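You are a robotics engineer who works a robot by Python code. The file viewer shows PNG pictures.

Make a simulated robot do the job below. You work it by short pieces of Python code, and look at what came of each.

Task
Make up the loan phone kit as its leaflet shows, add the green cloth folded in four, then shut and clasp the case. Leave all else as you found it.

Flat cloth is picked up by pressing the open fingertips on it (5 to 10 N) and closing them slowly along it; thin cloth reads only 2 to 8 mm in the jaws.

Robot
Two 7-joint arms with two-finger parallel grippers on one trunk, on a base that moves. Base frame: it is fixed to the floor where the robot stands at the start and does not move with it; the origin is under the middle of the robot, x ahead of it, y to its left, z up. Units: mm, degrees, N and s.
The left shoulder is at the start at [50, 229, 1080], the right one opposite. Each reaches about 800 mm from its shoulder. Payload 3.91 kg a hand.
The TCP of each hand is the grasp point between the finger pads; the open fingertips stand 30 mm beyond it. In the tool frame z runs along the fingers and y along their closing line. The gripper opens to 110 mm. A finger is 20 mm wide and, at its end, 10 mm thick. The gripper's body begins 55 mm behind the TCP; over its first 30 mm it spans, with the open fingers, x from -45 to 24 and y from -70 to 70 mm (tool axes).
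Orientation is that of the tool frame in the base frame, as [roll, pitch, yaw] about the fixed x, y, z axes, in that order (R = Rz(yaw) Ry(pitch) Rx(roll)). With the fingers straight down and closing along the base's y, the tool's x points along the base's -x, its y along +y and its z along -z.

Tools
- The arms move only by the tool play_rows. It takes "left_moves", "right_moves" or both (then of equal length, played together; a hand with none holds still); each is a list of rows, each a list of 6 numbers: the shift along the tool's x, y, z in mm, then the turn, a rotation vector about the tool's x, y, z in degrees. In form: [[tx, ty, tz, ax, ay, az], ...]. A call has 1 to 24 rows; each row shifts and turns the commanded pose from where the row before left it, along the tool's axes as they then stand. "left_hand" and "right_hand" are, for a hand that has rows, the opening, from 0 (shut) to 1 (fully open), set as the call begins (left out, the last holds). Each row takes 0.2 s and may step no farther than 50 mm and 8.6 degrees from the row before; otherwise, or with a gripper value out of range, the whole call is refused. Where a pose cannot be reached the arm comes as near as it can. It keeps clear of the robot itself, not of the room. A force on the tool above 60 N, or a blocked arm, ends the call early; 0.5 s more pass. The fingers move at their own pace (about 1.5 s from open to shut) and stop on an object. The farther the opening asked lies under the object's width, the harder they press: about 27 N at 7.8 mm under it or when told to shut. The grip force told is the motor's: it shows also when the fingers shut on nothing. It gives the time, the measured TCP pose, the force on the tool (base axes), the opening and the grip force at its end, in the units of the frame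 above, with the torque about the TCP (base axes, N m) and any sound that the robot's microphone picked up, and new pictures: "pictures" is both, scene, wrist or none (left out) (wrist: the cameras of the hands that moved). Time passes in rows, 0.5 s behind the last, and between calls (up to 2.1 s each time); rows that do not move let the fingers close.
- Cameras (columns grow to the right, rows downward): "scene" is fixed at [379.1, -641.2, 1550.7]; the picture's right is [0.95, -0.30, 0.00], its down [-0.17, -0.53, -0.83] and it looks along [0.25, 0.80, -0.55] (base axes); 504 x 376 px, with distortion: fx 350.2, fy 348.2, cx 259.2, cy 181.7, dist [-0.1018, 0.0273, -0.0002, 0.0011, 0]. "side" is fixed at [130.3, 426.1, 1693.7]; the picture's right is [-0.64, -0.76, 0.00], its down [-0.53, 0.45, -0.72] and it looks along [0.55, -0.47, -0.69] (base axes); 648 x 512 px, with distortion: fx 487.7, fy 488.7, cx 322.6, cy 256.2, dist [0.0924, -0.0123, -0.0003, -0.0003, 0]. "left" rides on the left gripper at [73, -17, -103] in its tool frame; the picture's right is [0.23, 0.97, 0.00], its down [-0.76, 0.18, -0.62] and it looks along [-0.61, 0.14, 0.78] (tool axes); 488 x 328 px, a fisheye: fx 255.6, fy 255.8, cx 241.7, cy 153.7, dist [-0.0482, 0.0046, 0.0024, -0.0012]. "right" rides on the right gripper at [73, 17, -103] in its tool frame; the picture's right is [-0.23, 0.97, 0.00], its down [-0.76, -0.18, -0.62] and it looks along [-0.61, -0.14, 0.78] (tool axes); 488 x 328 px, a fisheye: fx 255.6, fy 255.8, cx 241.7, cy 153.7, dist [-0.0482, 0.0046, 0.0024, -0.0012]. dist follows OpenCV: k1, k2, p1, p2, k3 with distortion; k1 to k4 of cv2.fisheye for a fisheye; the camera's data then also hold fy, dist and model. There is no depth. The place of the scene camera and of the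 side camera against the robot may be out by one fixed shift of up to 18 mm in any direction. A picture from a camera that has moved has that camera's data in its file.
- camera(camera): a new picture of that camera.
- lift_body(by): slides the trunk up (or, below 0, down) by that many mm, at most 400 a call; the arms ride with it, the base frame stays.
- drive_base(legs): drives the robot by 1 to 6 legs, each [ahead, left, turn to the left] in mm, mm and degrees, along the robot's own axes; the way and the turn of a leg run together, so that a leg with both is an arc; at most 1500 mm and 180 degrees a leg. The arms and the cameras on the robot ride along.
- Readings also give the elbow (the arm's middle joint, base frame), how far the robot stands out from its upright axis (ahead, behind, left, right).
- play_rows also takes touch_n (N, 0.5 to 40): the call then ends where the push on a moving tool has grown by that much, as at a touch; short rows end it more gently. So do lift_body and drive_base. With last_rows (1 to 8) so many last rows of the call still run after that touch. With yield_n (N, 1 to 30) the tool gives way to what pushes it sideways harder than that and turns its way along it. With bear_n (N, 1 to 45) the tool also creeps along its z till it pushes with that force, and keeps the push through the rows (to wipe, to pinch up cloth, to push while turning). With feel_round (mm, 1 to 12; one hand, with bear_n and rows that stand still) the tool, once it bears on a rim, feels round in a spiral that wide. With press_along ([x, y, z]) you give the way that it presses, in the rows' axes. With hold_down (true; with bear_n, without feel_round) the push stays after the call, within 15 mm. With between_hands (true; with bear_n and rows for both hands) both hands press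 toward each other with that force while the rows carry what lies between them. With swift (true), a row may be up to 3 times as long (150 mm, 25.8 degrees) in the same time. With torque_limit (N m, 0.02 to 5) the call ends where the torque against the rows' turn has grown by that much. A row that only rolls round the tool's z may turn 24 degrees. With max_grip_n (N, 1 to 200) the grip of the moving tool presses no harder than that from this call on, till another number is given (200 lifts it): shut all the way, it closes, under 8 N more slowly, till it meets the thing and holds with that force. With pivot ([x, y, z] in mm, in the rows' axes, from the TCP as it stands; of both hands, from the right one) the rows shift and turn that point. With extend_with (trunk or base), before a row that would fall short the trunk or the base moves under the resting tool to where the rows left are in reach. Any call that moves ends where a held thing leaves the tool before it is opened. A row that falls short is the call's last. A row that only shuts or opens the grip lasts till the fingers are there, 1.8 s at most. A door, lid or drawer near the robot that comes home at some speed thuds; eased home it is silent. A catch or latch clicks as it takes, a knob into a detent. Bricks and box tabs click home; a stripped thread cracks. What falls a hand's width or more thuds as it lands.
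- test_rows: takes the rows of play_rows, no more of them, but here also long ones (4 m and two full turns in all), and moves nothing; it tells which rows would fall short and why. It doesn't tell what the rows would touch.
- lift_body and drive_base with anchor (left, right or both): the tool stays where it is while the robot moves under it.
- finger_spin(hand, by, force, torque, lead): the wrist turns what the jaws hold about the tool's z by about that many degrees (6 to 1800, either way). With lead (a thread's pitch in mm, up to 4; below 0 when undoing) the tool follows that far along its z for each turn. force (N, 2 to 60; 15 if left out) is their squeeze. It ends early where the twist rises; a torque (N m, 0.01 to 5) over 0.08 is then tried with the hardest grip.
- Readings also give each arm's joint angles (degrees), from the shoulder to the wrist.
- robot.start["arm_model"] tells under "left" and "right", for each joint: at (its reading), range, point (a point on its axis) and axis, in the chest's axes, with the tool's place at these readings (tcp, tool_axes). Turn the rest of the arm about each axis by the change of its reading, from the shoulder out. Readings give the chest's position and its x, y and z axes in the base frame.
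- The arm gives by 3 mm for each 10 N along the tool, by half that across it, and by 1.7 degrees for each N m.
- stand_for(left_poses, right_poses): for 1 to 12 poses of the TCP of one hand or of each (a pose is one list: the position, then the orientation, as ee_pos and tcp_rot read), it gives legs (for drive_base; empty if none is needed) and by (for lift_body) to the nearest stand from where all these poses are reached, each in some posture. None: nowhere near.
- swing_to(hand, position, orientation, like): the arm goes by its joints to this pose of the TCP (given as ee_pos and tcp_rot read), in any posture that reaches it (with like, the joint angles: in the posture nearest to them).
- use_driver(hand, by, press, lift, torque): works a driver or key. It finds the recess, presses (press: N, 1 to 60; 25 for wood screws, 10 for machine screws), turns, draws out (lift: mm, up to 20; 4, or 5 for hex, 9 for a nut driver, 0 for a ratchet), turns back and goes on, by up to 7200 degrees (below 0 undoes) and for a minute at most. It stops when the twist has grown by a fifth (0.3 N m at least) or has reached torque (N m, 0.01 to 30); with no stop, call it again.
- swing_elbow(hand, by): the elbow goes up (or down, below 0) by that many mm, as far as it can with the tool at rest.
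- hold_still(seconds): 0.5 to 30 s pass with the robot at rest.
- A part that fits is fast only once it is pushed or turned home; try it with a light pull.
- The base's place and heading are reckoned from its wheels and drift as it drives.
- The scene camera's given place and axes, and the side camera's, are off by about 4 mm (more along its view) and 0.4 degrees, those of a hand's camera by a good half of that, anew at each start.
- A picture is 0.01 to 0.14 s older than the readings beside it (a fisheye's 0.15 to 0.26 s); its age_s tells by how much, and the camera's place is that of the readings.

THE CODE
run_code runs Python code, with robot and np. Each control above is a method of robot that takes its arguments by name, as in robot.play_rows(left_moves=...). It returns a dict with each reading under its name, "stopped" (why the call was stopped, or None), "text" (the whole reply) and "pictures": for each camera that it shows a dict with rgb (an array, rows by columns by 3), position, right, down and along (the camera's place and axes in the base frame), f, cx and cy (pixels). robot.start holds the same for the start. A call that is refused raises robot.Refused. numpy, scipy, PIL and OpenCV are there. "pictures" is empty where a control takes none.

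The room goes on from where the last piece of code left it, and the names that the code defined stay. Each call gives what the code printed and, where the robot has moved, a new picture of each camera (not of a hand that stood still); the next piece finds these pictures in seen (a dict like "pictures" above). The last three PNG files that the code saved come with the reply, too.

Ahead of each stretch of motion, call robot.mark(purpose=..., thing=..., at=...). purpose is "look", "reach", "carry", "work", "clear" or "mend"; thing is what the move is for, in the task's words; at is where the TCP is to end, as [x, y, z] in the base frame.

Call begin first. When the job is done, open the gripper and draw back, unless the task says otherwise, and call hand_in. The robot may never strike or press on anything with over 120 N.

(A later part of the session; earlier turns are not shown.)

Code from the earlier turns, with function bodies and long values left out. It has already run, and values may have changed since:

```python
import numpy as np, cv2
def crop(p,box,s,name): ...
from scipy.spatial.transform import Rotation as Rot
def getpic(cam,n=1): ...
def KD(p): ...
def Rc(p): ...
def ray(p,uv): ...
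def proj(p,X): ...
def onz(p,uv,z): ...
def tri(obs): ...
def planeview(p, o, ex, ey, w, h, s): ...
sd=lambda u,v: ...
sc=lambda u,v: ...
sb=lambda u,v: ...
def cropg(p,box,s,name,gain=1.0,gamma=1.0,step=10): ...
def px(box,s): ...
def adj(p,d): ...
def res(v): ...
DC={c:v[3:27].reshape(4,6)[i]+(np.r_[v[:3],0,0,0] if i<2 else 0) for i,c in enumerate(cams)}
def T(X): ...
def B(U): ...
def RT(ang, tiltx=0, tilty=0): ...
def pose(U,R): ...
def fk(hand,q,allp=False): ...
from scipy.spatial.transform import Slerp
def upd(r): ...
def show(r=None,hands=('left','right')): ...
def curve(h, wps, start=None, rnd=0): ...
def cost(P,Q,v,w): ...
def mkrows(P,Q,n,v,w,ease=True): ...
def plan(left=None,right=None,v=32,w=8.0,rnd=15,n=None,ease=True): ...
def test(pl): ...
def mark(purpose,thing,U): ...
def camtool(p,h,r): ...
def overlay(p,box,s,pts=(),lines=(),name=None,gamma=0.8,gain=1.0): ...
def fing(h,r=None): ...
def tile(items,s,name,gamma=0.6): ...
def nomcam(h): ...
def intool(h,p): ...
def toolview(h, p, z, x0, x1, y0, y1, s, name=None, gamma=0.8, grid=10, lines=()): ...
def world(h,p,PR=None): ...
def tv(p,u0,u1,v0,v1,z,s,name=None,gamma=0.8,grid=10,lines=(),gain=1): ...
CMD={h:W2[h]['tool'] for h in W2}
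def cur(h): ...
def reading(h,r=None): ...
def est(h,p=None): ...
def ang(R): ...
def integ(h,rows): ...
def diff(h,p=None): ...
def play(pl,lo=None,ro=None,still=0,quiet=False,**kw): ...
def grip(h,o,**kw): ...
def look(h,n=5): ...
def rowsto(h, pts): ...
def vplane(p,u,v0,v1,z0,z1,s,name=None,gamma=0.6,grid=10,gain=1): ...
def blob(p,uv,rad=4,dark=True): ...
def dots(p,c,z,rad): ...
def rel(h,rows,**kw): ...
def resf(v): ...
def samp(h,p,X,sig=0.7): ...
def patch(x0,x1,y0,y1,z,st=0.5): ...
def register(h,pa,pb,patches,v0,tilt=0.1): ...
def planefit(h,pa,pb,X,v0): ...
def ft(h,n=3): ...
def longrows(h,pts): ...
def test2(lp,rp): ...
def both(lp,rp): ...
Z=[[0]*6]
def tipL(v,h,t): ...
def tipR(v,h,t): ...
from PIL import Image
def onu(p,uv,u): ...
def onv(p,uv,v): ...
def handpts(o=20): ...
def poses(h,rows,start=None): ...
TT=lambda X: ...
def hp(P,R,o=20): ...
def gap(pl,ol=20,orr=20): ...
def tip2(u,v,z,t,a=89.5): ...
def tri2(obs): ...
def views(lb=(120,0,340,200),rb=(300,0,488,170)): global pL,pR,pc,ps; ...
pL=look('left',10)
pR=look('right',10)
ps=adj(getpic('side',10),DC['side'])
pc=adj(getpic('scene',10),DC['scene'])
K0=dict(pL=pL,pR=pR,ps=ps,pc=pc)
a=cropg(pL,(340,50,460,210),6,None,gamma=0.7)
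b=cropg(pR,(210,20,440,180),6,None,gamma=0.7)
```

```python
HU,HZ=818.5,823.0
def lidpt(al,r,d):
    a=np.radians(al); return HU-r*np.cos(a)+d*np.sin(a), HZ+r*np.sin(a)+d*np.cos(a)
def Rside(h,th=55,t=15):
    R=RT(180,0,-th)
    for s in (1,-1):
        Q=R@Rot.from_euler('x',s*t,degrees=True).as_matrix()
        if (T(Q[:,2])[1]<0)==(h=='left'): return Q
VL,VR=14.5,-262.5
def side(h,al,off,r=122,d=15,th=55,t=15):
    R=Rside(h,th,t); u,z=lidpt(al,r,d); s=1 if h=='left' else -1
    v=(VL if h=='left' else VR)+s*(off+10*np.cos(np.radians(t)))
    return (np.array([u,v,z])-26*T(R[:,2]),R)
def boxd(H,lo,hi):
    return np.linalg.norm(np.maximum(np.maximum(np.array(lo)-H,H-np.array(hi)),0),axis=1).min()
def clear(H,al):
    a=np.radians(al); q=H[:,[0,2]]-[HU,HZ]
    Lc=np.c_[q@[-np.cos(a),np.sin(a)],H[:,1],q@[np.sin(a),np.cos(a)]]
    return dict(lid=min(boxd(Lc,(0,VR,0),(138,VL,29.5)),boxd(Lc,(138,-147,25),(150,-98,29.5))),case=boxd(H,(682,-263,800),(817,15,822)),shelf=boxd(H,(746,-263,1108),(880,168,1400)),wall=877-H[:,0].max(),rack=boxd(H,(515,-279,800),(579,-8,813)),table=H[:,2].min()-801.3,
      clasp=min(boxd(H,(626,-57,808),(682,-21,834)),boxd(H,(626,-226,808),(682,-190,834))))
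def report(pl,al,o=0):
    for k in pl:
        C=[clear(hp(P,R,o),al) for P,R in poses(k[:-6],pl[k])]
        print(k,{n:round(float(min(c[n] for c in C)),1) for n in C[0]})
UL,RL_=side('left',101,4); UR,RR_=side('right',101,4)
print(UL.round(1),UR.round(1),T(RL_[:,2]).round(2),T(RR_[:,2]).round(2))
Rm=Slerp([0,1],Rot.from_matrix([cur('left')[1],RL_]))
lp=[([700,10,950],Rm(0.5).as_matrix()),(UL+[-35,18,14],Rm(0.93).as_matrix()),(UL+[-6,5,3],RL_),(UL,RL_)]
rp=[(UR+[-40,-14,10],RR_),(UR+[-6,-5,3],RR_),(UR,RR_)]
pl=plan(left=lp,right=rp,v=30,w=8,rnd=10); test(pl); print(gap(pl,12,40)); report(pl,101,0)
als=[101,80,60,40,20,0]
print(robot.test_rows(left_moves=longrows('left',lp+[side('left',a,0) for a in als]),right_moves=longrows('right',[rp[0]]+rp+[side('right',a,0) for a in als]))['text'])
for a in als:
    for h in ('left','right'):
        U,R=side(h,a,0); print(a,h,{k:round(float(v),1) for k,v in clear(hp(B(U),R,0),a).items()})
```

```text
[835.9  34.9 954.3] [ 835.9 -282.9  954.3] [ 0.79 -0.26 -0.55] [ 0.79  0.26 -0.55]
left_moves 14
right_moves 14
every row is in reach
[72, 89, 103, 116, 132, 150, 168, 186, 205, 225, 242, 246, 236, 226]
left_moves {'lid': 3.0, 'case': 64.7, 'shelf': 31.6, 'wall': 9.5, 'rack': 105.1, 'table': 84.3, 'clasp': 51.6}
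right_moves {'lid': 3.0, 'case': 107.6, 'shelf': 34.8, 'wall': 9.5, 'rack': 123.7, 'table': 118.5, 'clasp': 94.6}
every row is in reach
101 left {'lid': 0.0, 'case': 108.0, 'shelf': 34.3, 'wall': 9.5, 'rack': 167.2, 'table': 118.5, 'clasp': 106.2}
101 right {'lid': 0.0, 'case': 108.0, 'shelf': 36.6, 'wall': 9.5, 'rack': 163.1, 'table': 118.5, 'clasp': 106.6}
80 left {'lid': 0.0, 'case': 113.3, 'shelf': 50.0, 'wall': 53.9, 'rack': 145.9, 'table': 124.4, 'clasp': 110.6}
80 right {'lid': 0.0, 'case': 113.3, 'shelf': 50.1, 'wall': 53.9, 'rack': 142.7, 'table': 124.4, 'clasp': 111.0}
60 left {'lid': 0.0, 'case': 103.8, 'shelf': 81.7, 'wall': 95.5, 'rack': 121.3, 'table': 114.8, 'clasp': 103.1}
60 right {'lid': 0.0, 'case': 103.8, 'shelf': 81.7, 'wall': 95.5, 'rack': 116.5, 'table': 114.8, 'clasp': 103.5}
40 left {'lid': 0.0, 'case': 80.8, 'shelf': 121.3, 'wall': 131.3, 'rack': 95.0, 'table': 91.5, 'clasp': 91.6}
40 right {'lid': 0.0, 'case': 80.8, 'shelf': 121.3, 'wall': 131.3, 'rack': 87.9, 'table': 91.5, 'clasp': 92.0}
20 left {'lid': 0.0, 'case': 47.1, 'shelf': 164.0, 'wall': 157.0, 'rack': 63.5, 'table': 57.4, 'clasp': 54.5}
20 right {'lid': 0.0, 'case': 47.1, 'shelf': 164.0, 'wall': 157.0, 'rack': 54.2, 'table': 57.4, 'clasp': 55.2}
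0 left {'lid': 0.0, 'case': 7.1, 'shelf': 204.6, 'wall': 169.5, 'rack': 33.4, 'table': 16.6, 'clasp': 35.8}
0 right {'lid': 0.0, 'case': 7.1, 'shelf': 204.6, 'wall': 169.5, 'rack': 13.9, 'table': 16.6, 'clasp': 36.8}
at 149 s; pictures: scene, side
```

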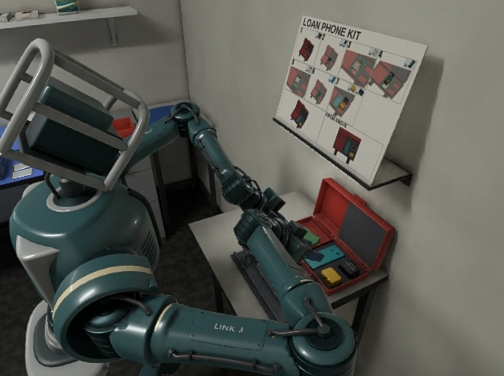

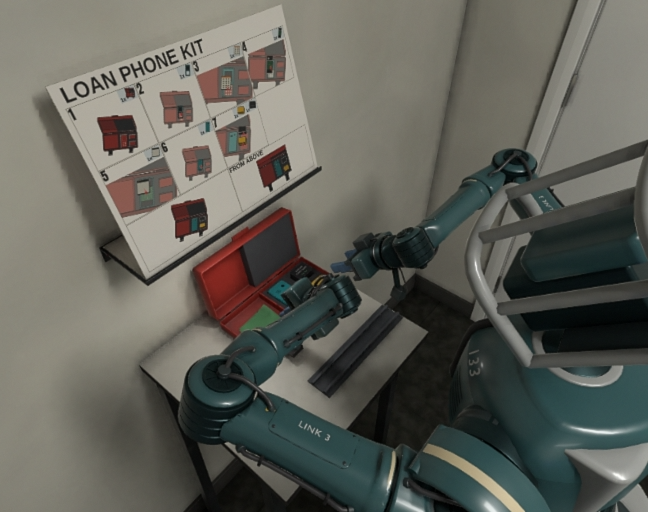

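```python
TH_=51
UL,RL_=side('left',101,6,th=TH_); UR,RR_=side('right',101,6,th=TH_)
UR=UR+[-2.5,-1.5,-2]; UL=UL+[1,1,0]
Rm=Slerp([0,1],Rot.from_matrix([cur('left')[1],RL_]))
lp=[([700,10,950],Rm(0.5).as_matrix()),(UL+[-35,16,10],Rm(0.93).as_matrix()),(UL+[-6,4,2],RL_),(UL,RL_)]
rp=[(UR+[-40,-12,8],RR_),(UR+[-6,-4,2],RR_),(UR,RR_)]
pl=plan(left=lp,right=rp,v=30,w=8,rnd=10); test(pl); report(pl,101,0)
mark('reach','case lid',UR)
r=play(pl,lo=0,ro=0,max_grip_n=15,still=2)
pL=look('left',1);pL=look('left',4); pR=look('right',4)
ps=adj(getpic('side',5),DC['side']); pc=adj(getpic('scene',5),DC['scene'])
a=cropg(pL,(160,20,360,200),4,None,gamma=0.7); b=cropg(pR,(130,20,330,200),4,None,gamma=0.7)
Image.fromarray(np.hstack([a,b])).save('lr.png')
a=cropg(ps,(170,190,320,340),6,None,gamma=0.7); b=cropg(pc,(290,150,440,300),6,None,gamma=0.7)
Image.fromarray(np.hstack([a,b])).save('sc.png')
```

```text
left_moves 14
right_moves 14
every row is in reach
left_moves {'lid': 6.0, 'case': 64.7, 'shelf': 20.5, 'wall': 8.2, 'rack': 105.3, 'table': 84.2, 'clasp': 51.5}
right_moves {'lid': 6.5, 'case': 107.0, 'shelf': 30.4, 'wall': 11.7, 'rack': 126.0, 'table': 124.8, 'clasp': 94.4}
t 152.5 stopped None | base [173.2, -63.7, 9.8] chest [174.3, -60.1, 1082.7]
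left T [836.2  36.7 956.8] ang 179.4 z [ 0.749 -0.262 -0.609] F [-0.7 -0.5  0.2] M [-0.02  0.    0.01] open 0.2 grip 0.7 q [87.3, 33.9, -87.7, 82.1, 55.7, -46.4, 53.5]
right T [ 837.8 -282.8  955.9] ang -179.6 z [ 0.748  0.257 -0.612] F [ 0.  -0.3 -0.5] M [ 0.02 -0.02  0.02] open 0.0 grip 0.1 q [92.4, 42.2, -95.5, 82.6, -114.8, 39.2, -133.4]
  >> left joints allow a turn about the tool's z of: [260.0, -180.0]
  >> right joints allow a turn about the tool's z of: [350.0, -40.0]
  cmd left [838.   37.9 955.7] -180.0 meas-cmd [-1.8 -1.2  1.1] [ 0.19 -0.   -0.37]
  cmd right [ 834.5 -286.4  953.7] -180.0 meas-cmd [3.3 3.6 2.2] [-0.25  0.2   0.09]
left est-cmd [-2.3 -0.4  1. ] [ 0.18 -0.   -0.36]
left est-cmd [-2.3 -0.4  1. ] [ 0.18 -0.   -0.36]
right est-cmd [3.5 2.5 2.7] [-0.24  0.19  0.01]
at 153 s; pictures: scene, right, left, side, lr.png, sc.png
```

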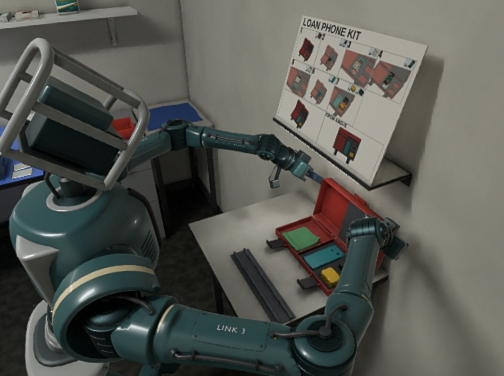

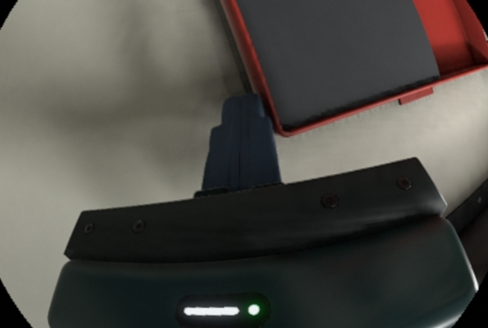

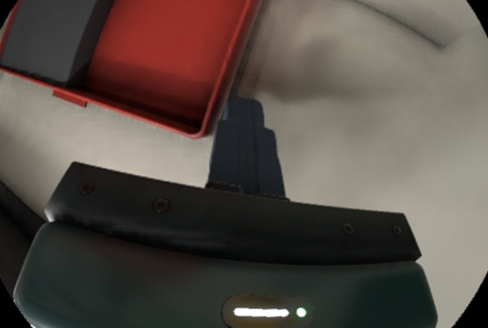

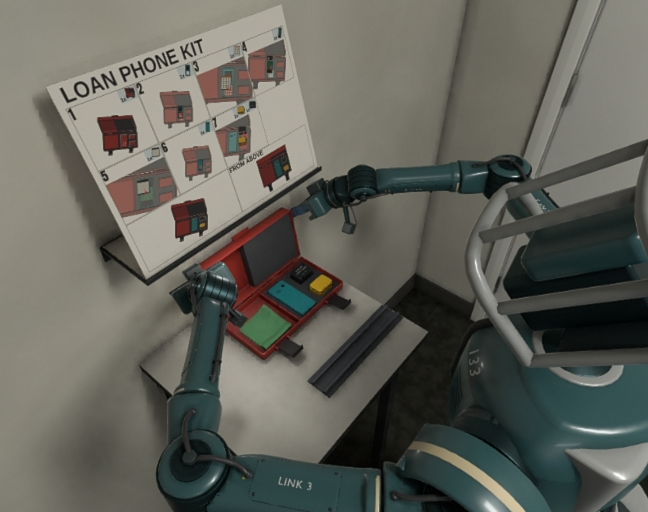

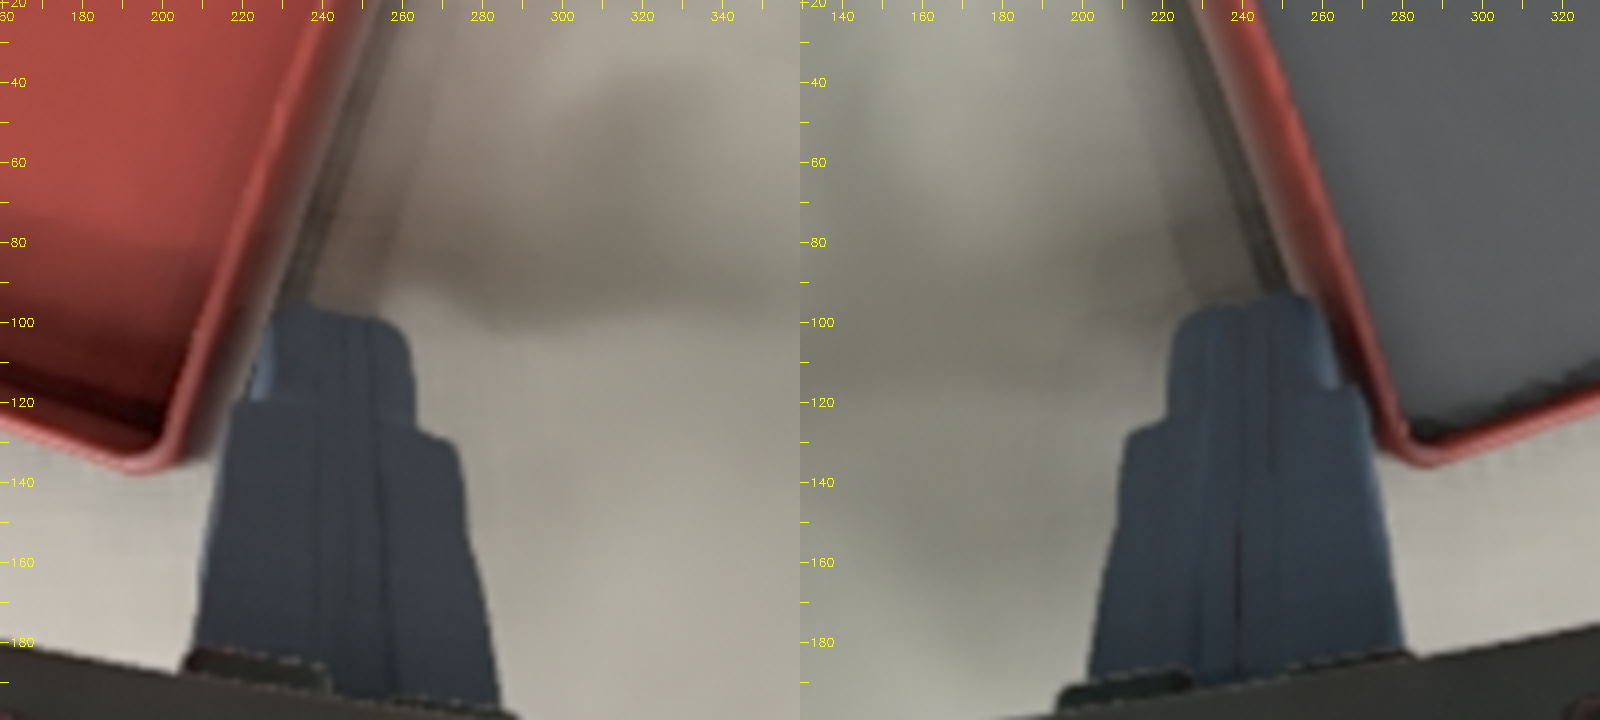

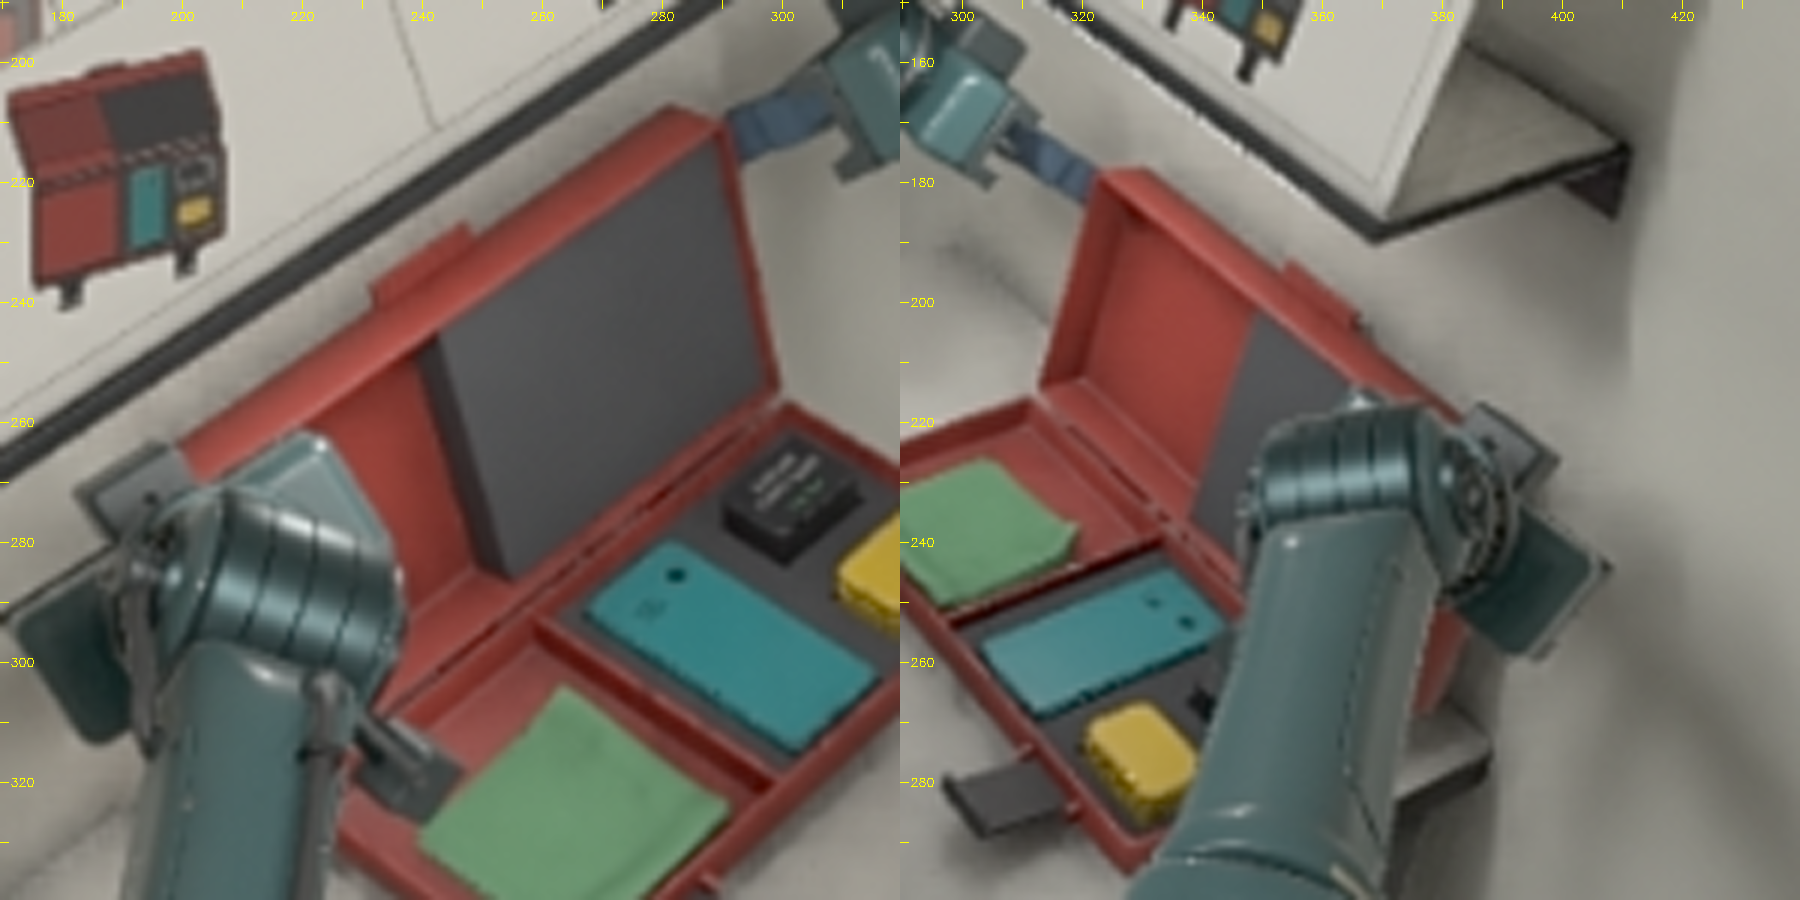

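```python
cL0,cR0=cur('left'),cur('right')
mark('work','case lid',UR+[0,6,0])
r=play({'left_moves':Z*4,'right_moves':Z*4},bear_n=6,between_hands=True)
print(r['text'][:1500])
```

```text
t 153.5 stopped None | base [173.2, -63.7, 9.8] chest [174.2, -60.3, 1082.7]
left T [835.8  32.6 956.6] ang 179.5 z [ 0.752 -0.255 -0.608] F [0.3 3.9 0.6] M [0.08 0.01 0.11] open 0.2 grip 0.3 q [87.2, 33.1, -87.6, 82.1, 54.7, -47.2, 54.5]
right T [ 837.7 -279.7  956.9] ang -179.8 z [ 0.749  0.248 -0.614] F [-1.6 -5.9  2.4] M [-0.08 -0.06 -0.07] open 0.0 grip 0.2 q [92.4, 41.6, -95.5, 82.7, -116.0, 39.9, -131.9]
  >> left joints allow a turn about the tool's z of: [260.0, -180.0]
  >> right joints allow a turn about the tool's z of: [350.0, -60.0]
  cmd left [835.8  32.6 956.6] 179.5 meas-cmd [0. 0. 0.] [0. 0. 0.]
  cmd right [ 837.7 -279.7  956.9] -179.8 meas-cmd [0. 0. 0.] [0. 0. 0.]
time_s: 153.5
left_ee_pos: [818.1, 174.4, 956.6]
left_tcp_rot: [-165.6, 51.1, -170.7]
left_ft_force: [-0.4, 3.9, 0.6]
left_mean force: [-0.04, 1.08, -0.22]
left_torque: [0.08, 0.02, 0.11]
left_opening: 0.2
left_gripper_force: 0.3
left_joint angles: [87.2, 33.1, -87.6, 82.1, 54.7, -47.2, 54.5]
left_elbow: [422.0, 369.1, 1070.1]
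right_ee_pos: [873.1, -133.0, 956.9]
right_tcp_rot: [165.8, 50.7, -170.0]
right_ft_force: [-0.6, -6.1, 2.4]
right_mean force: [0.24, -2.49, 0.16]
right_torque: [-0.07, -0.07, -0.07]
right_opening: 0.0
right_gripper_force: 0.2
right_joint angles: [92.4, 41.6, -95.5, 82.7, -116.0, 39.9, -131.9]
right_elbow: [532.5, -423.8, 1090.3]
left joints allow a turn about the tool's z of: [260.0, -180.0]
right joints allow a turn about the tool's z of: [350.0, -60.0]
trunk travel left (down, up): [-303.0, 200.0]
robot x, y, heading: [173.2, -63.7, 9.8]
stands out: [707.0, 295.0, 445.0, 485.0]
chest position: [174.2, -60.3, 1082.7]
chest axes: [[0.9854, 0.1703, 0.0002], [-0.1703, 0.9854, 0.0002], [-0.0002, -0.0003, 1.0]]
at 154 s; pictures: scene, right, left, side
```

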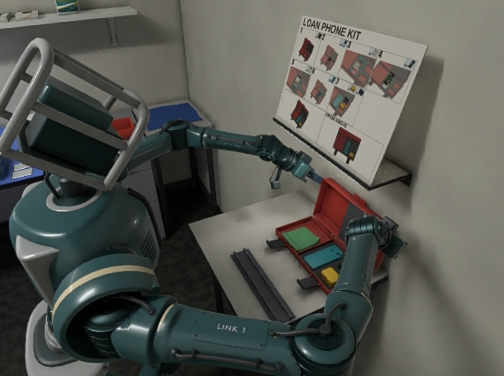

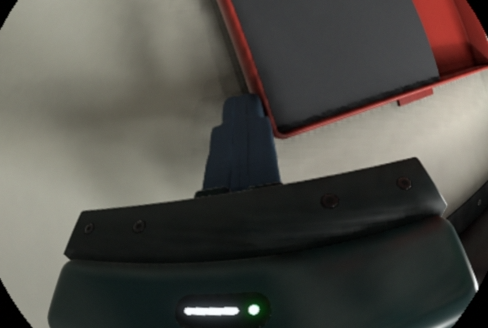

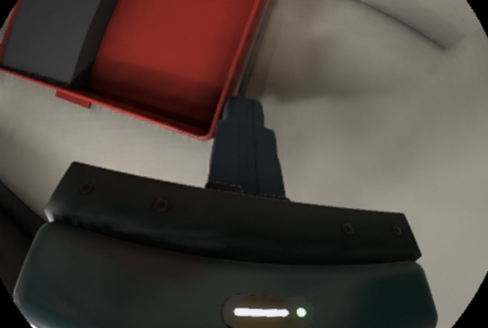

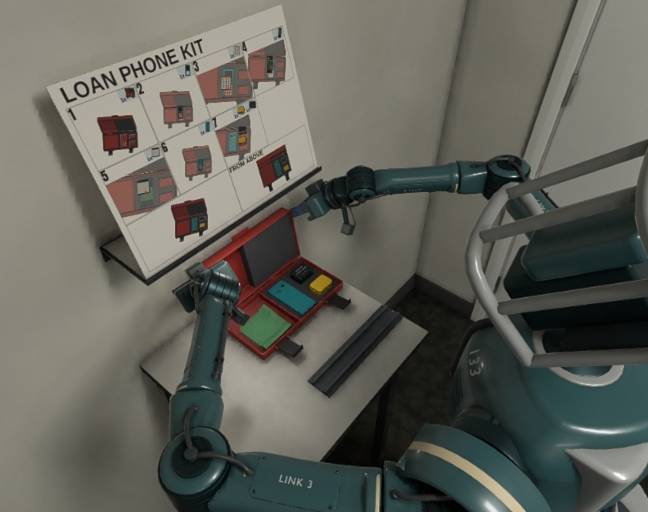

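```python
CMD['left']=(cL0[0]+B([0,-5.2,0]),cL0[1]); CMD['right']=(cR0[0]+B([0,4.5,0]),cR0[1])
L0,R0=cur('left'),cur('right')
def arcpts(als,r=122.5,d=15):
    u0,z0=lidpt(101,r,d); D=[np.array([lidpt(a,r,d)[0]-u0,0,lidpt(a,r,d)[1]-z0]) for a in als]
    return [(T(L0[0])+x,L0[1]) for x in D],[(T(R0[0])+x,R0[1]) for x in D]
als=[99,95,89,82,75,68,61,55]
lp,rp=arcpts(als); pl=both(lp,rp); test(pl)
mark('work','case lid',rp[-1][0])
r=play(pl,bear_n=7,between_hands=True)
CMD['left']=(B(lp[-1][0]),lp[-1][1]); CMD['right']=(B(rp[-1][0]),rp[-1][1])
print(lp[-1][0].round(1),rp[-1][0].round(1))
ps=adj(getpic('side',5),DC['side']); pc=adj(getpic('scene',5),DC['scene'])
a=cropg(ps,(190,220,360,370),6,None,gamma=0.7); b=cropg(pc,(250,160,420,310),6,None,gamma=0.7)
Image.fromarray(np.hstack([a,b])).save('sc.png')
```

```text
left_moves 8
right_moves 8
every row is in reach
t 155.5 stopped None | base [173.3, -63.7, 9.8] chest [174.5, -60.1, 1082.6]
left T [739.9  33.  949.3] ang 179.7 z [ 0.753 -0.249 -0.609] F [-0.8  5.2 -0.5] M [ 0.05 -0.08  0.08] open 0.2 grip 0.2 q [84.0, 43.6, -86.0, 107.7, 43.3, -57.2, 69.5]
right T [ 741.6 -278.7  947.4] ang -179.8 z [ 0.754  0.243 -0.611] F [ 1.  -6.5 -1.3] M [-0.14 -0.04 -0.16] open 0.0 grip 0.1 q [91.0, 54.3, -94.6, 108.6, -130.3, 47.5, -115.4]
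  >> left joints allow a turn about the tool's z of: [290.0, -180.0]
  >> right joints allow a turn about the tool's z of: [350.0, -90.0]
  cmd left [739.9  33.  949.3] 179.7 meas-cmd [0. 0. 0.] [0. 0. 0.]
  cmd right [ 741.6 -278.7  947.4] -179.8 meas-cmd [0. 0. 0.] [0. 0. 0.]
[741.9  32.7 947.3] [ 738.4 -281.9  945.3]
at 156 s; pictures: scene, right, left, side
```

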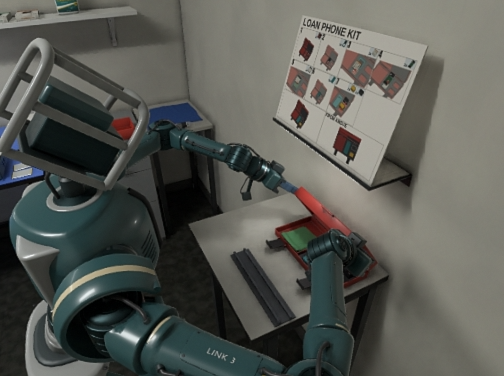

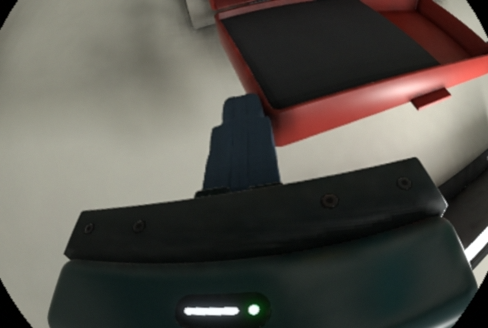

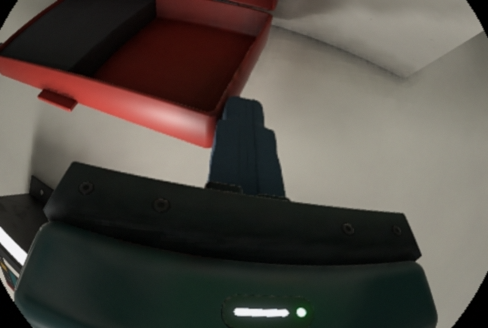

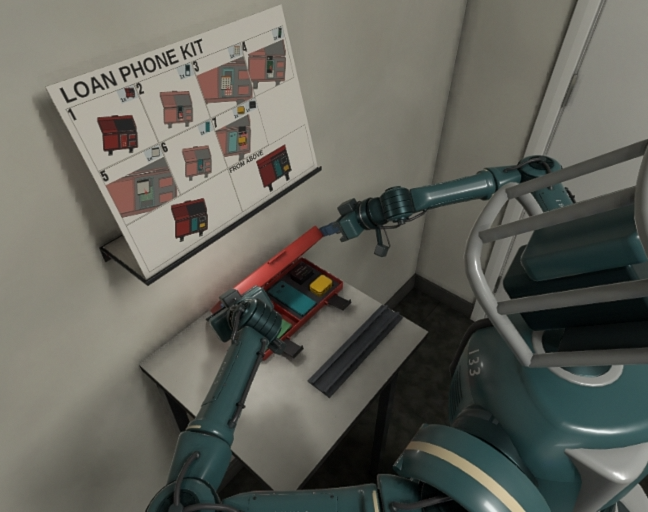

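```python
pL=look('left',1);pL=look('left',4); pR=look('right',4)
ps=adj(getpic('side',5),DC['side']); pc=adj(getpic('scene',5),DC['scene'])
def lidlines(al,du=0,dv=0):
    f=lambda r,d,v: [lidpt(al,r,d)[0]+du,v+dv,lidpt(al,r,d)[1]]
    Ls=[]
    for d in (0,29.5): Ls.append([f(2,d,VL),f(138,d,VL),f(138,d,VR),f(2,d,VR),f(2,d,VL)])
    Ls+= [[f(138,0,v),f(138,29.5,v)] for v in (VL,VR)]
    Ls.append([f(138,29,-98.5),f(150,29,-98.5),f(150,29,-146.6),f(138,29,-146.6)])
    Ls.append([[682+du,VL+dv,821.3],[816+du,VL+dv,821.3],[816+du,VR+dv,821.3],[682+du,VR+dv,821.3],[682+du,VL+dv,821.3]])
    return Ls
def overlay(p,box,s,Ls,gamma=0.7,col=(0,255,255)):
    im=np.ascontiguousarray(cropg(p,box,s,None,gamma=gamma))
    for L in Ls:
        L=np.array(L,float); D=np.vstack([np.linspace(a,b,12) for a,b in zip(L[:-1],L[1:])])
        uv=proj(p,np.array([B(x) for x in D])); q=((uv-box[:2]+.5)*s-.5)*16
        cv2.polylines(im,[q.round().astype(np.int32)],False,col,1,cv2.LINE_AA,4)
    return im
Ls=lidlines(55)
Image.fromarray(np.hstack([overlay(pL,(0,0,320,170),3,Ls),overlay(pR,(168,0,488,170),3,Ls)])).save('lr.png')
Image.fromarray(np.hstack([overlay(ps,(190,220,360,370),6,Ls),overlay(pc,(250,160,420,310),6,Ls)])).save('sc.png')
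```

```text
left est-cmd [-1.9  0.4  1.7] [ 0.45 -0.1   0.34]
left est-cmd [-1.9  0.4  1.7] [ 0.45 -0.1   0.34]
right est-cmd [3.9 3.  2. ] [-0.66  0.05 -0.7 ]
at 156 s; pictures: lr.png
```

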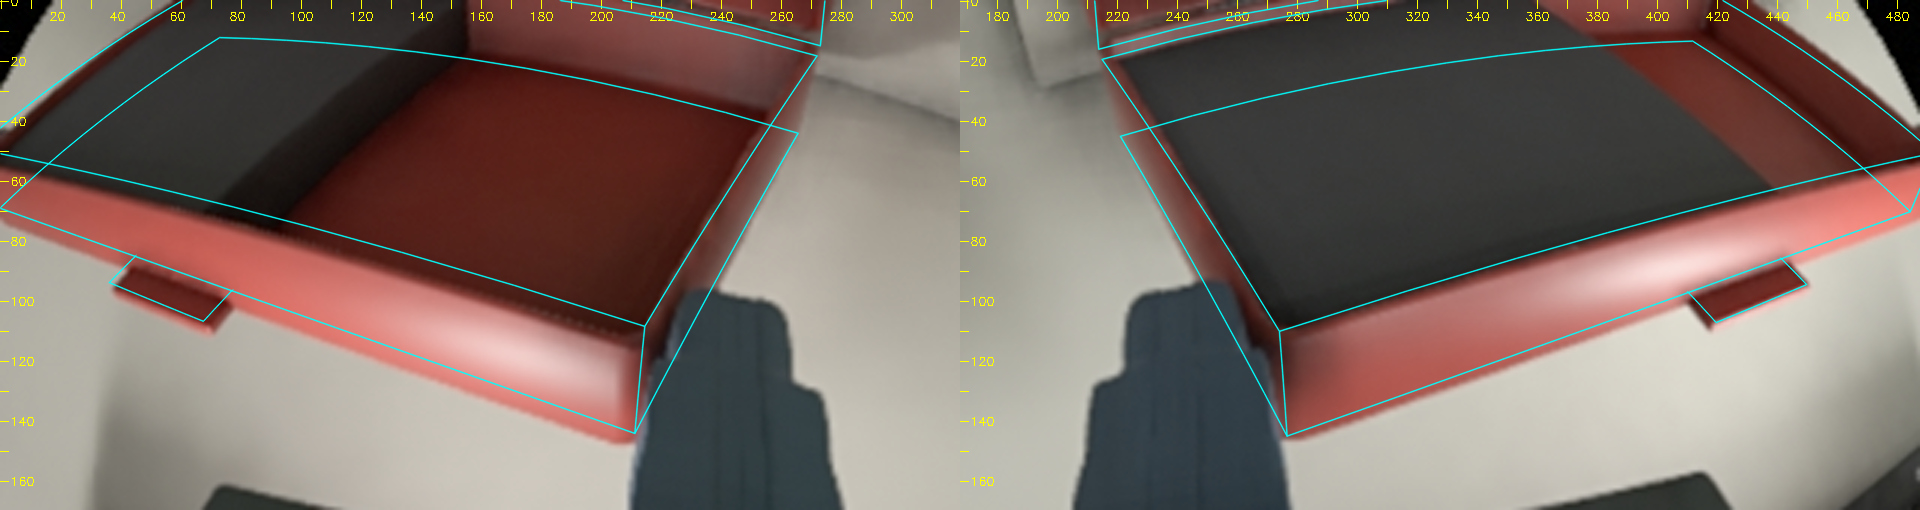

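```python
als=[52,46,39,32,25,18.5,13,9,6,3.8,2,0.6,-0.6,-1.4]
lp,rp=arcpts(als); pl=both(lp,rp); test(pl); report(pl,0)
mark('work','case lid',rp[-1][0])
r=play(pl,bear_n=7,between_hands=True,still=1)
print([l for l in r['text'].split('\n') if 'sound' in l or 'force' in l])
CMD['left']=(B(lp[-1][0]),lp[-1][1]); CMD['right']=(B(rp[-1][0]),rp[-1][1])
print(lp[-1][0].round(1),rp[-1][0].round(1))
pL=look('left',1);pL=look('left',4); pR=look('right',4)
ps=adj(getpic('side',5),DC['side']); pc=adj(getpic('scene',5),DC['scene'])
Ls=[]
Image.fromarray(np.hstack([overlay(pL,(0,0,320,200),3,Ls),overlay(pR,(168,0,488,200),3,Ls)])).save('lr2.png')
Image.fromarray(np.hstack([overlay(ps,(190,220,360,370),6,Ls),overlay(pc,(250,160,420,310),6,Ls)])).save('sc2.png')
```

```text
left_moves 14
right_moves 14
every row is in reach
left_moves {'lid': 0.8, 'case': 3.9, 'shelf': 88.5, 'wall': 109.9, 'rack': 39.0, 'table': 21.4, 'clasp': 37.4}
right_moves {'lid': 2.0, 'case': 2.4, 'shelf': 92.3, 'wall': 113.4, 'rack': 20.1, 'table': 19.4, 'clasp': 38.9}
t 158.7 stopped None | base [173.3, -63.7, 9.8] chest [174.3, -60.1, 1082.7]
left T [677.   33.7 852.2] ang 179.8 z [ 0.754 -0.248 -0.609] F [0.8 5.  1.3] M [ 0.11 -0.08  0.18] open 0.2 grip 0.0 q [69.2, 47.5, -88.6, 118.3, 22.2, -57.9, 81.6]
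right T [ 676.8 -280.6  853.2] ang -179.8 z [ 0.754  0.246 -0.609] F [ 0.6 -6.7  1.3] M [-0.05 -0.07 -0.14] open 0.0 grip 0.0 q [75.7, 59.6, -96.0, 119.4, -154.8, 46.6, -100.0]
  >> left joints allow a turn about the tool's z of: [300.0, -160.0]
  >> right joints allow a turn about the tool's z of: [350.0, -100.0]
  >> heard: thud
  cmd left [677.   33.7 852.2] 179.8 meas-cmd [0. 0. 0.] [0. 0. 0.]
  cmd right [ 676.8 -280.6  853.2] -179.8 meas-cmd [0. 0. 0.] [0. 0. 0.]
['left_ft_force: [-0.1, 5.1, 1.3]', 'left_gripper_force: 0.0', 'right_ft_force: [1.7, -6.5, 1.3]', 'right_gripper_force: 0.0']
[677.1  32.7 850.3] [ 673.6 -281.9  848.3]
left est-cmd [-0.6  0.5  1.8] [ 0.47 -0.14  0.42]
left est-cmd [-0.6  0.5  1.8] [ 0.47 -0.14  0.42]
right est-cmd [3.1 1.5 4.7] [-0.6  -0.12 -0.62]
at 159 s; pictures: scene, right, left, side, lr2.png
```

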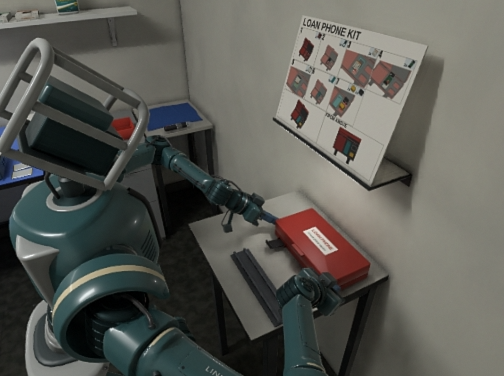

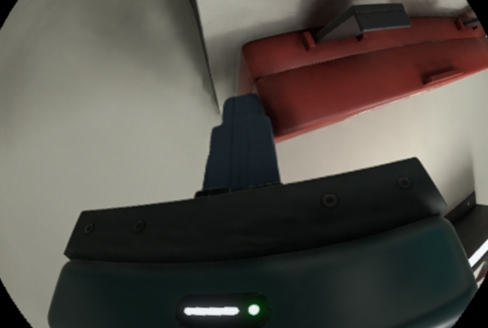

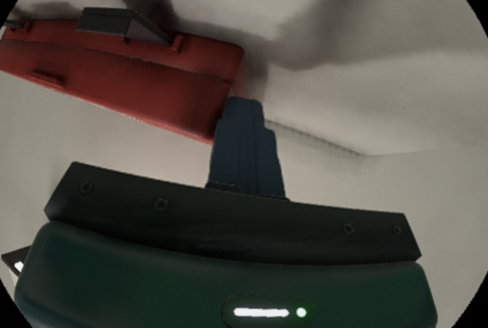

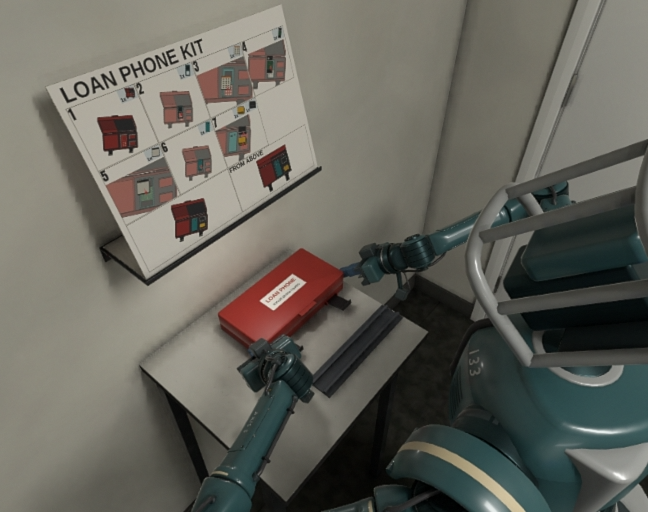

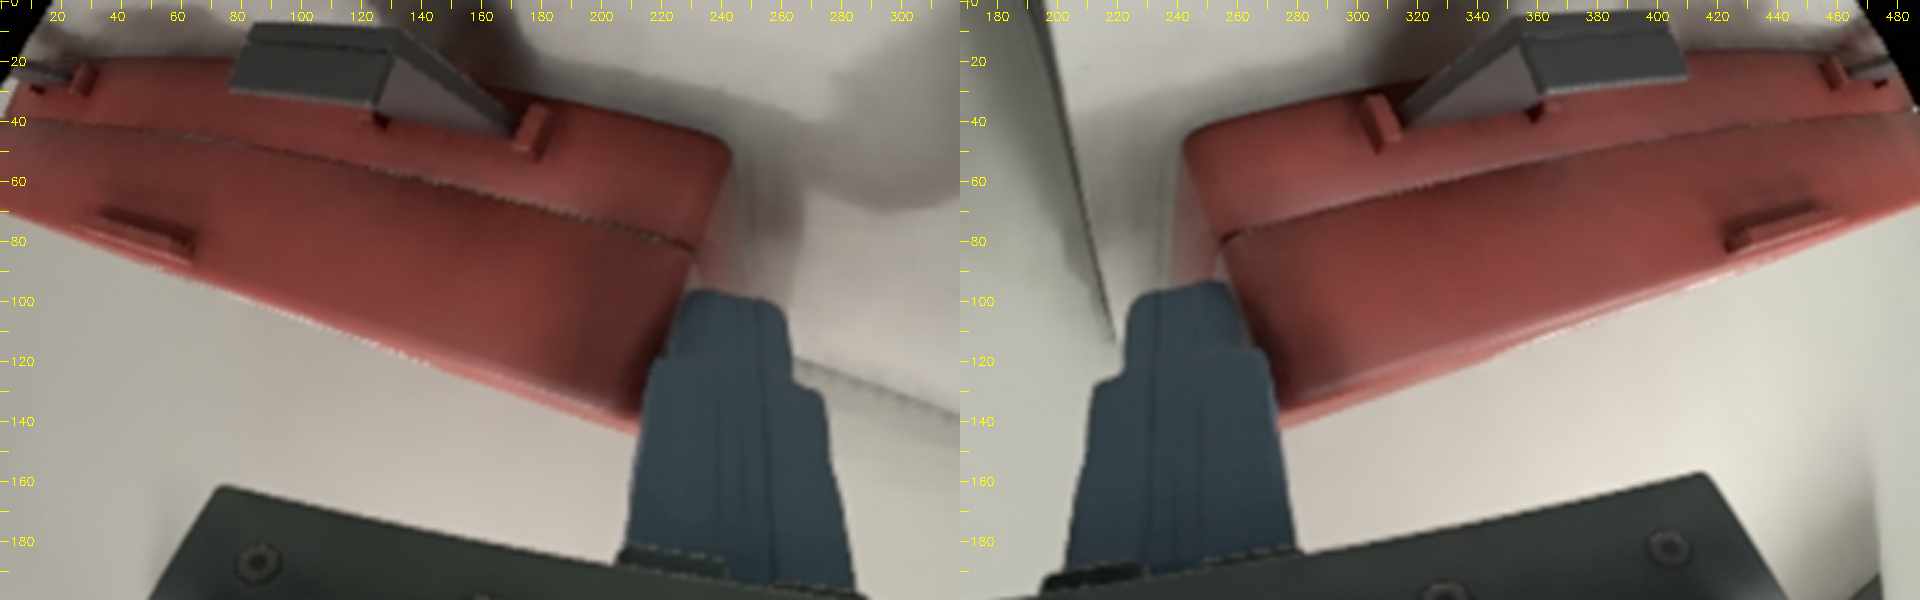

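```python
pL=look('left',10); pR=look('right',10); ps=adj(getpic('side',10),DC['side']); pc=adj(getpic('scene',10),DC['scene'])
K1=dict(pL=pL,pR=pR,ps=ps,pc=pc)
a=cropg(pL,(60,0,200,70),12,None,gamma=0.55); b=cropg(pR,(290,0,430,70),12,None,gamma=0.55)
Image.fromarray(np.vstack([a,b])).save('cl1.png')
cropg(K0['pL'],(125,15,215,95),14,'cl0.png',gamma=0.6)
a=cropg(ps,(315,280,365,320),16,None,gamma=0.6); b=cropg(pc,(255,225,305,265),16,None,gamma=0.6)
Image.fromarray(np.hstack([a,b])).save('cl2.png')
```

```text
left est-cmd [-0.6  0.5  1.8] [ 0.47 -0.14  0.42]
right est-cmd [3.1 1.5 4.7] [-0.6  -0.12 -0.62]
at 159 s; pictures: cl1.png, cl0.png, cl2.png
```

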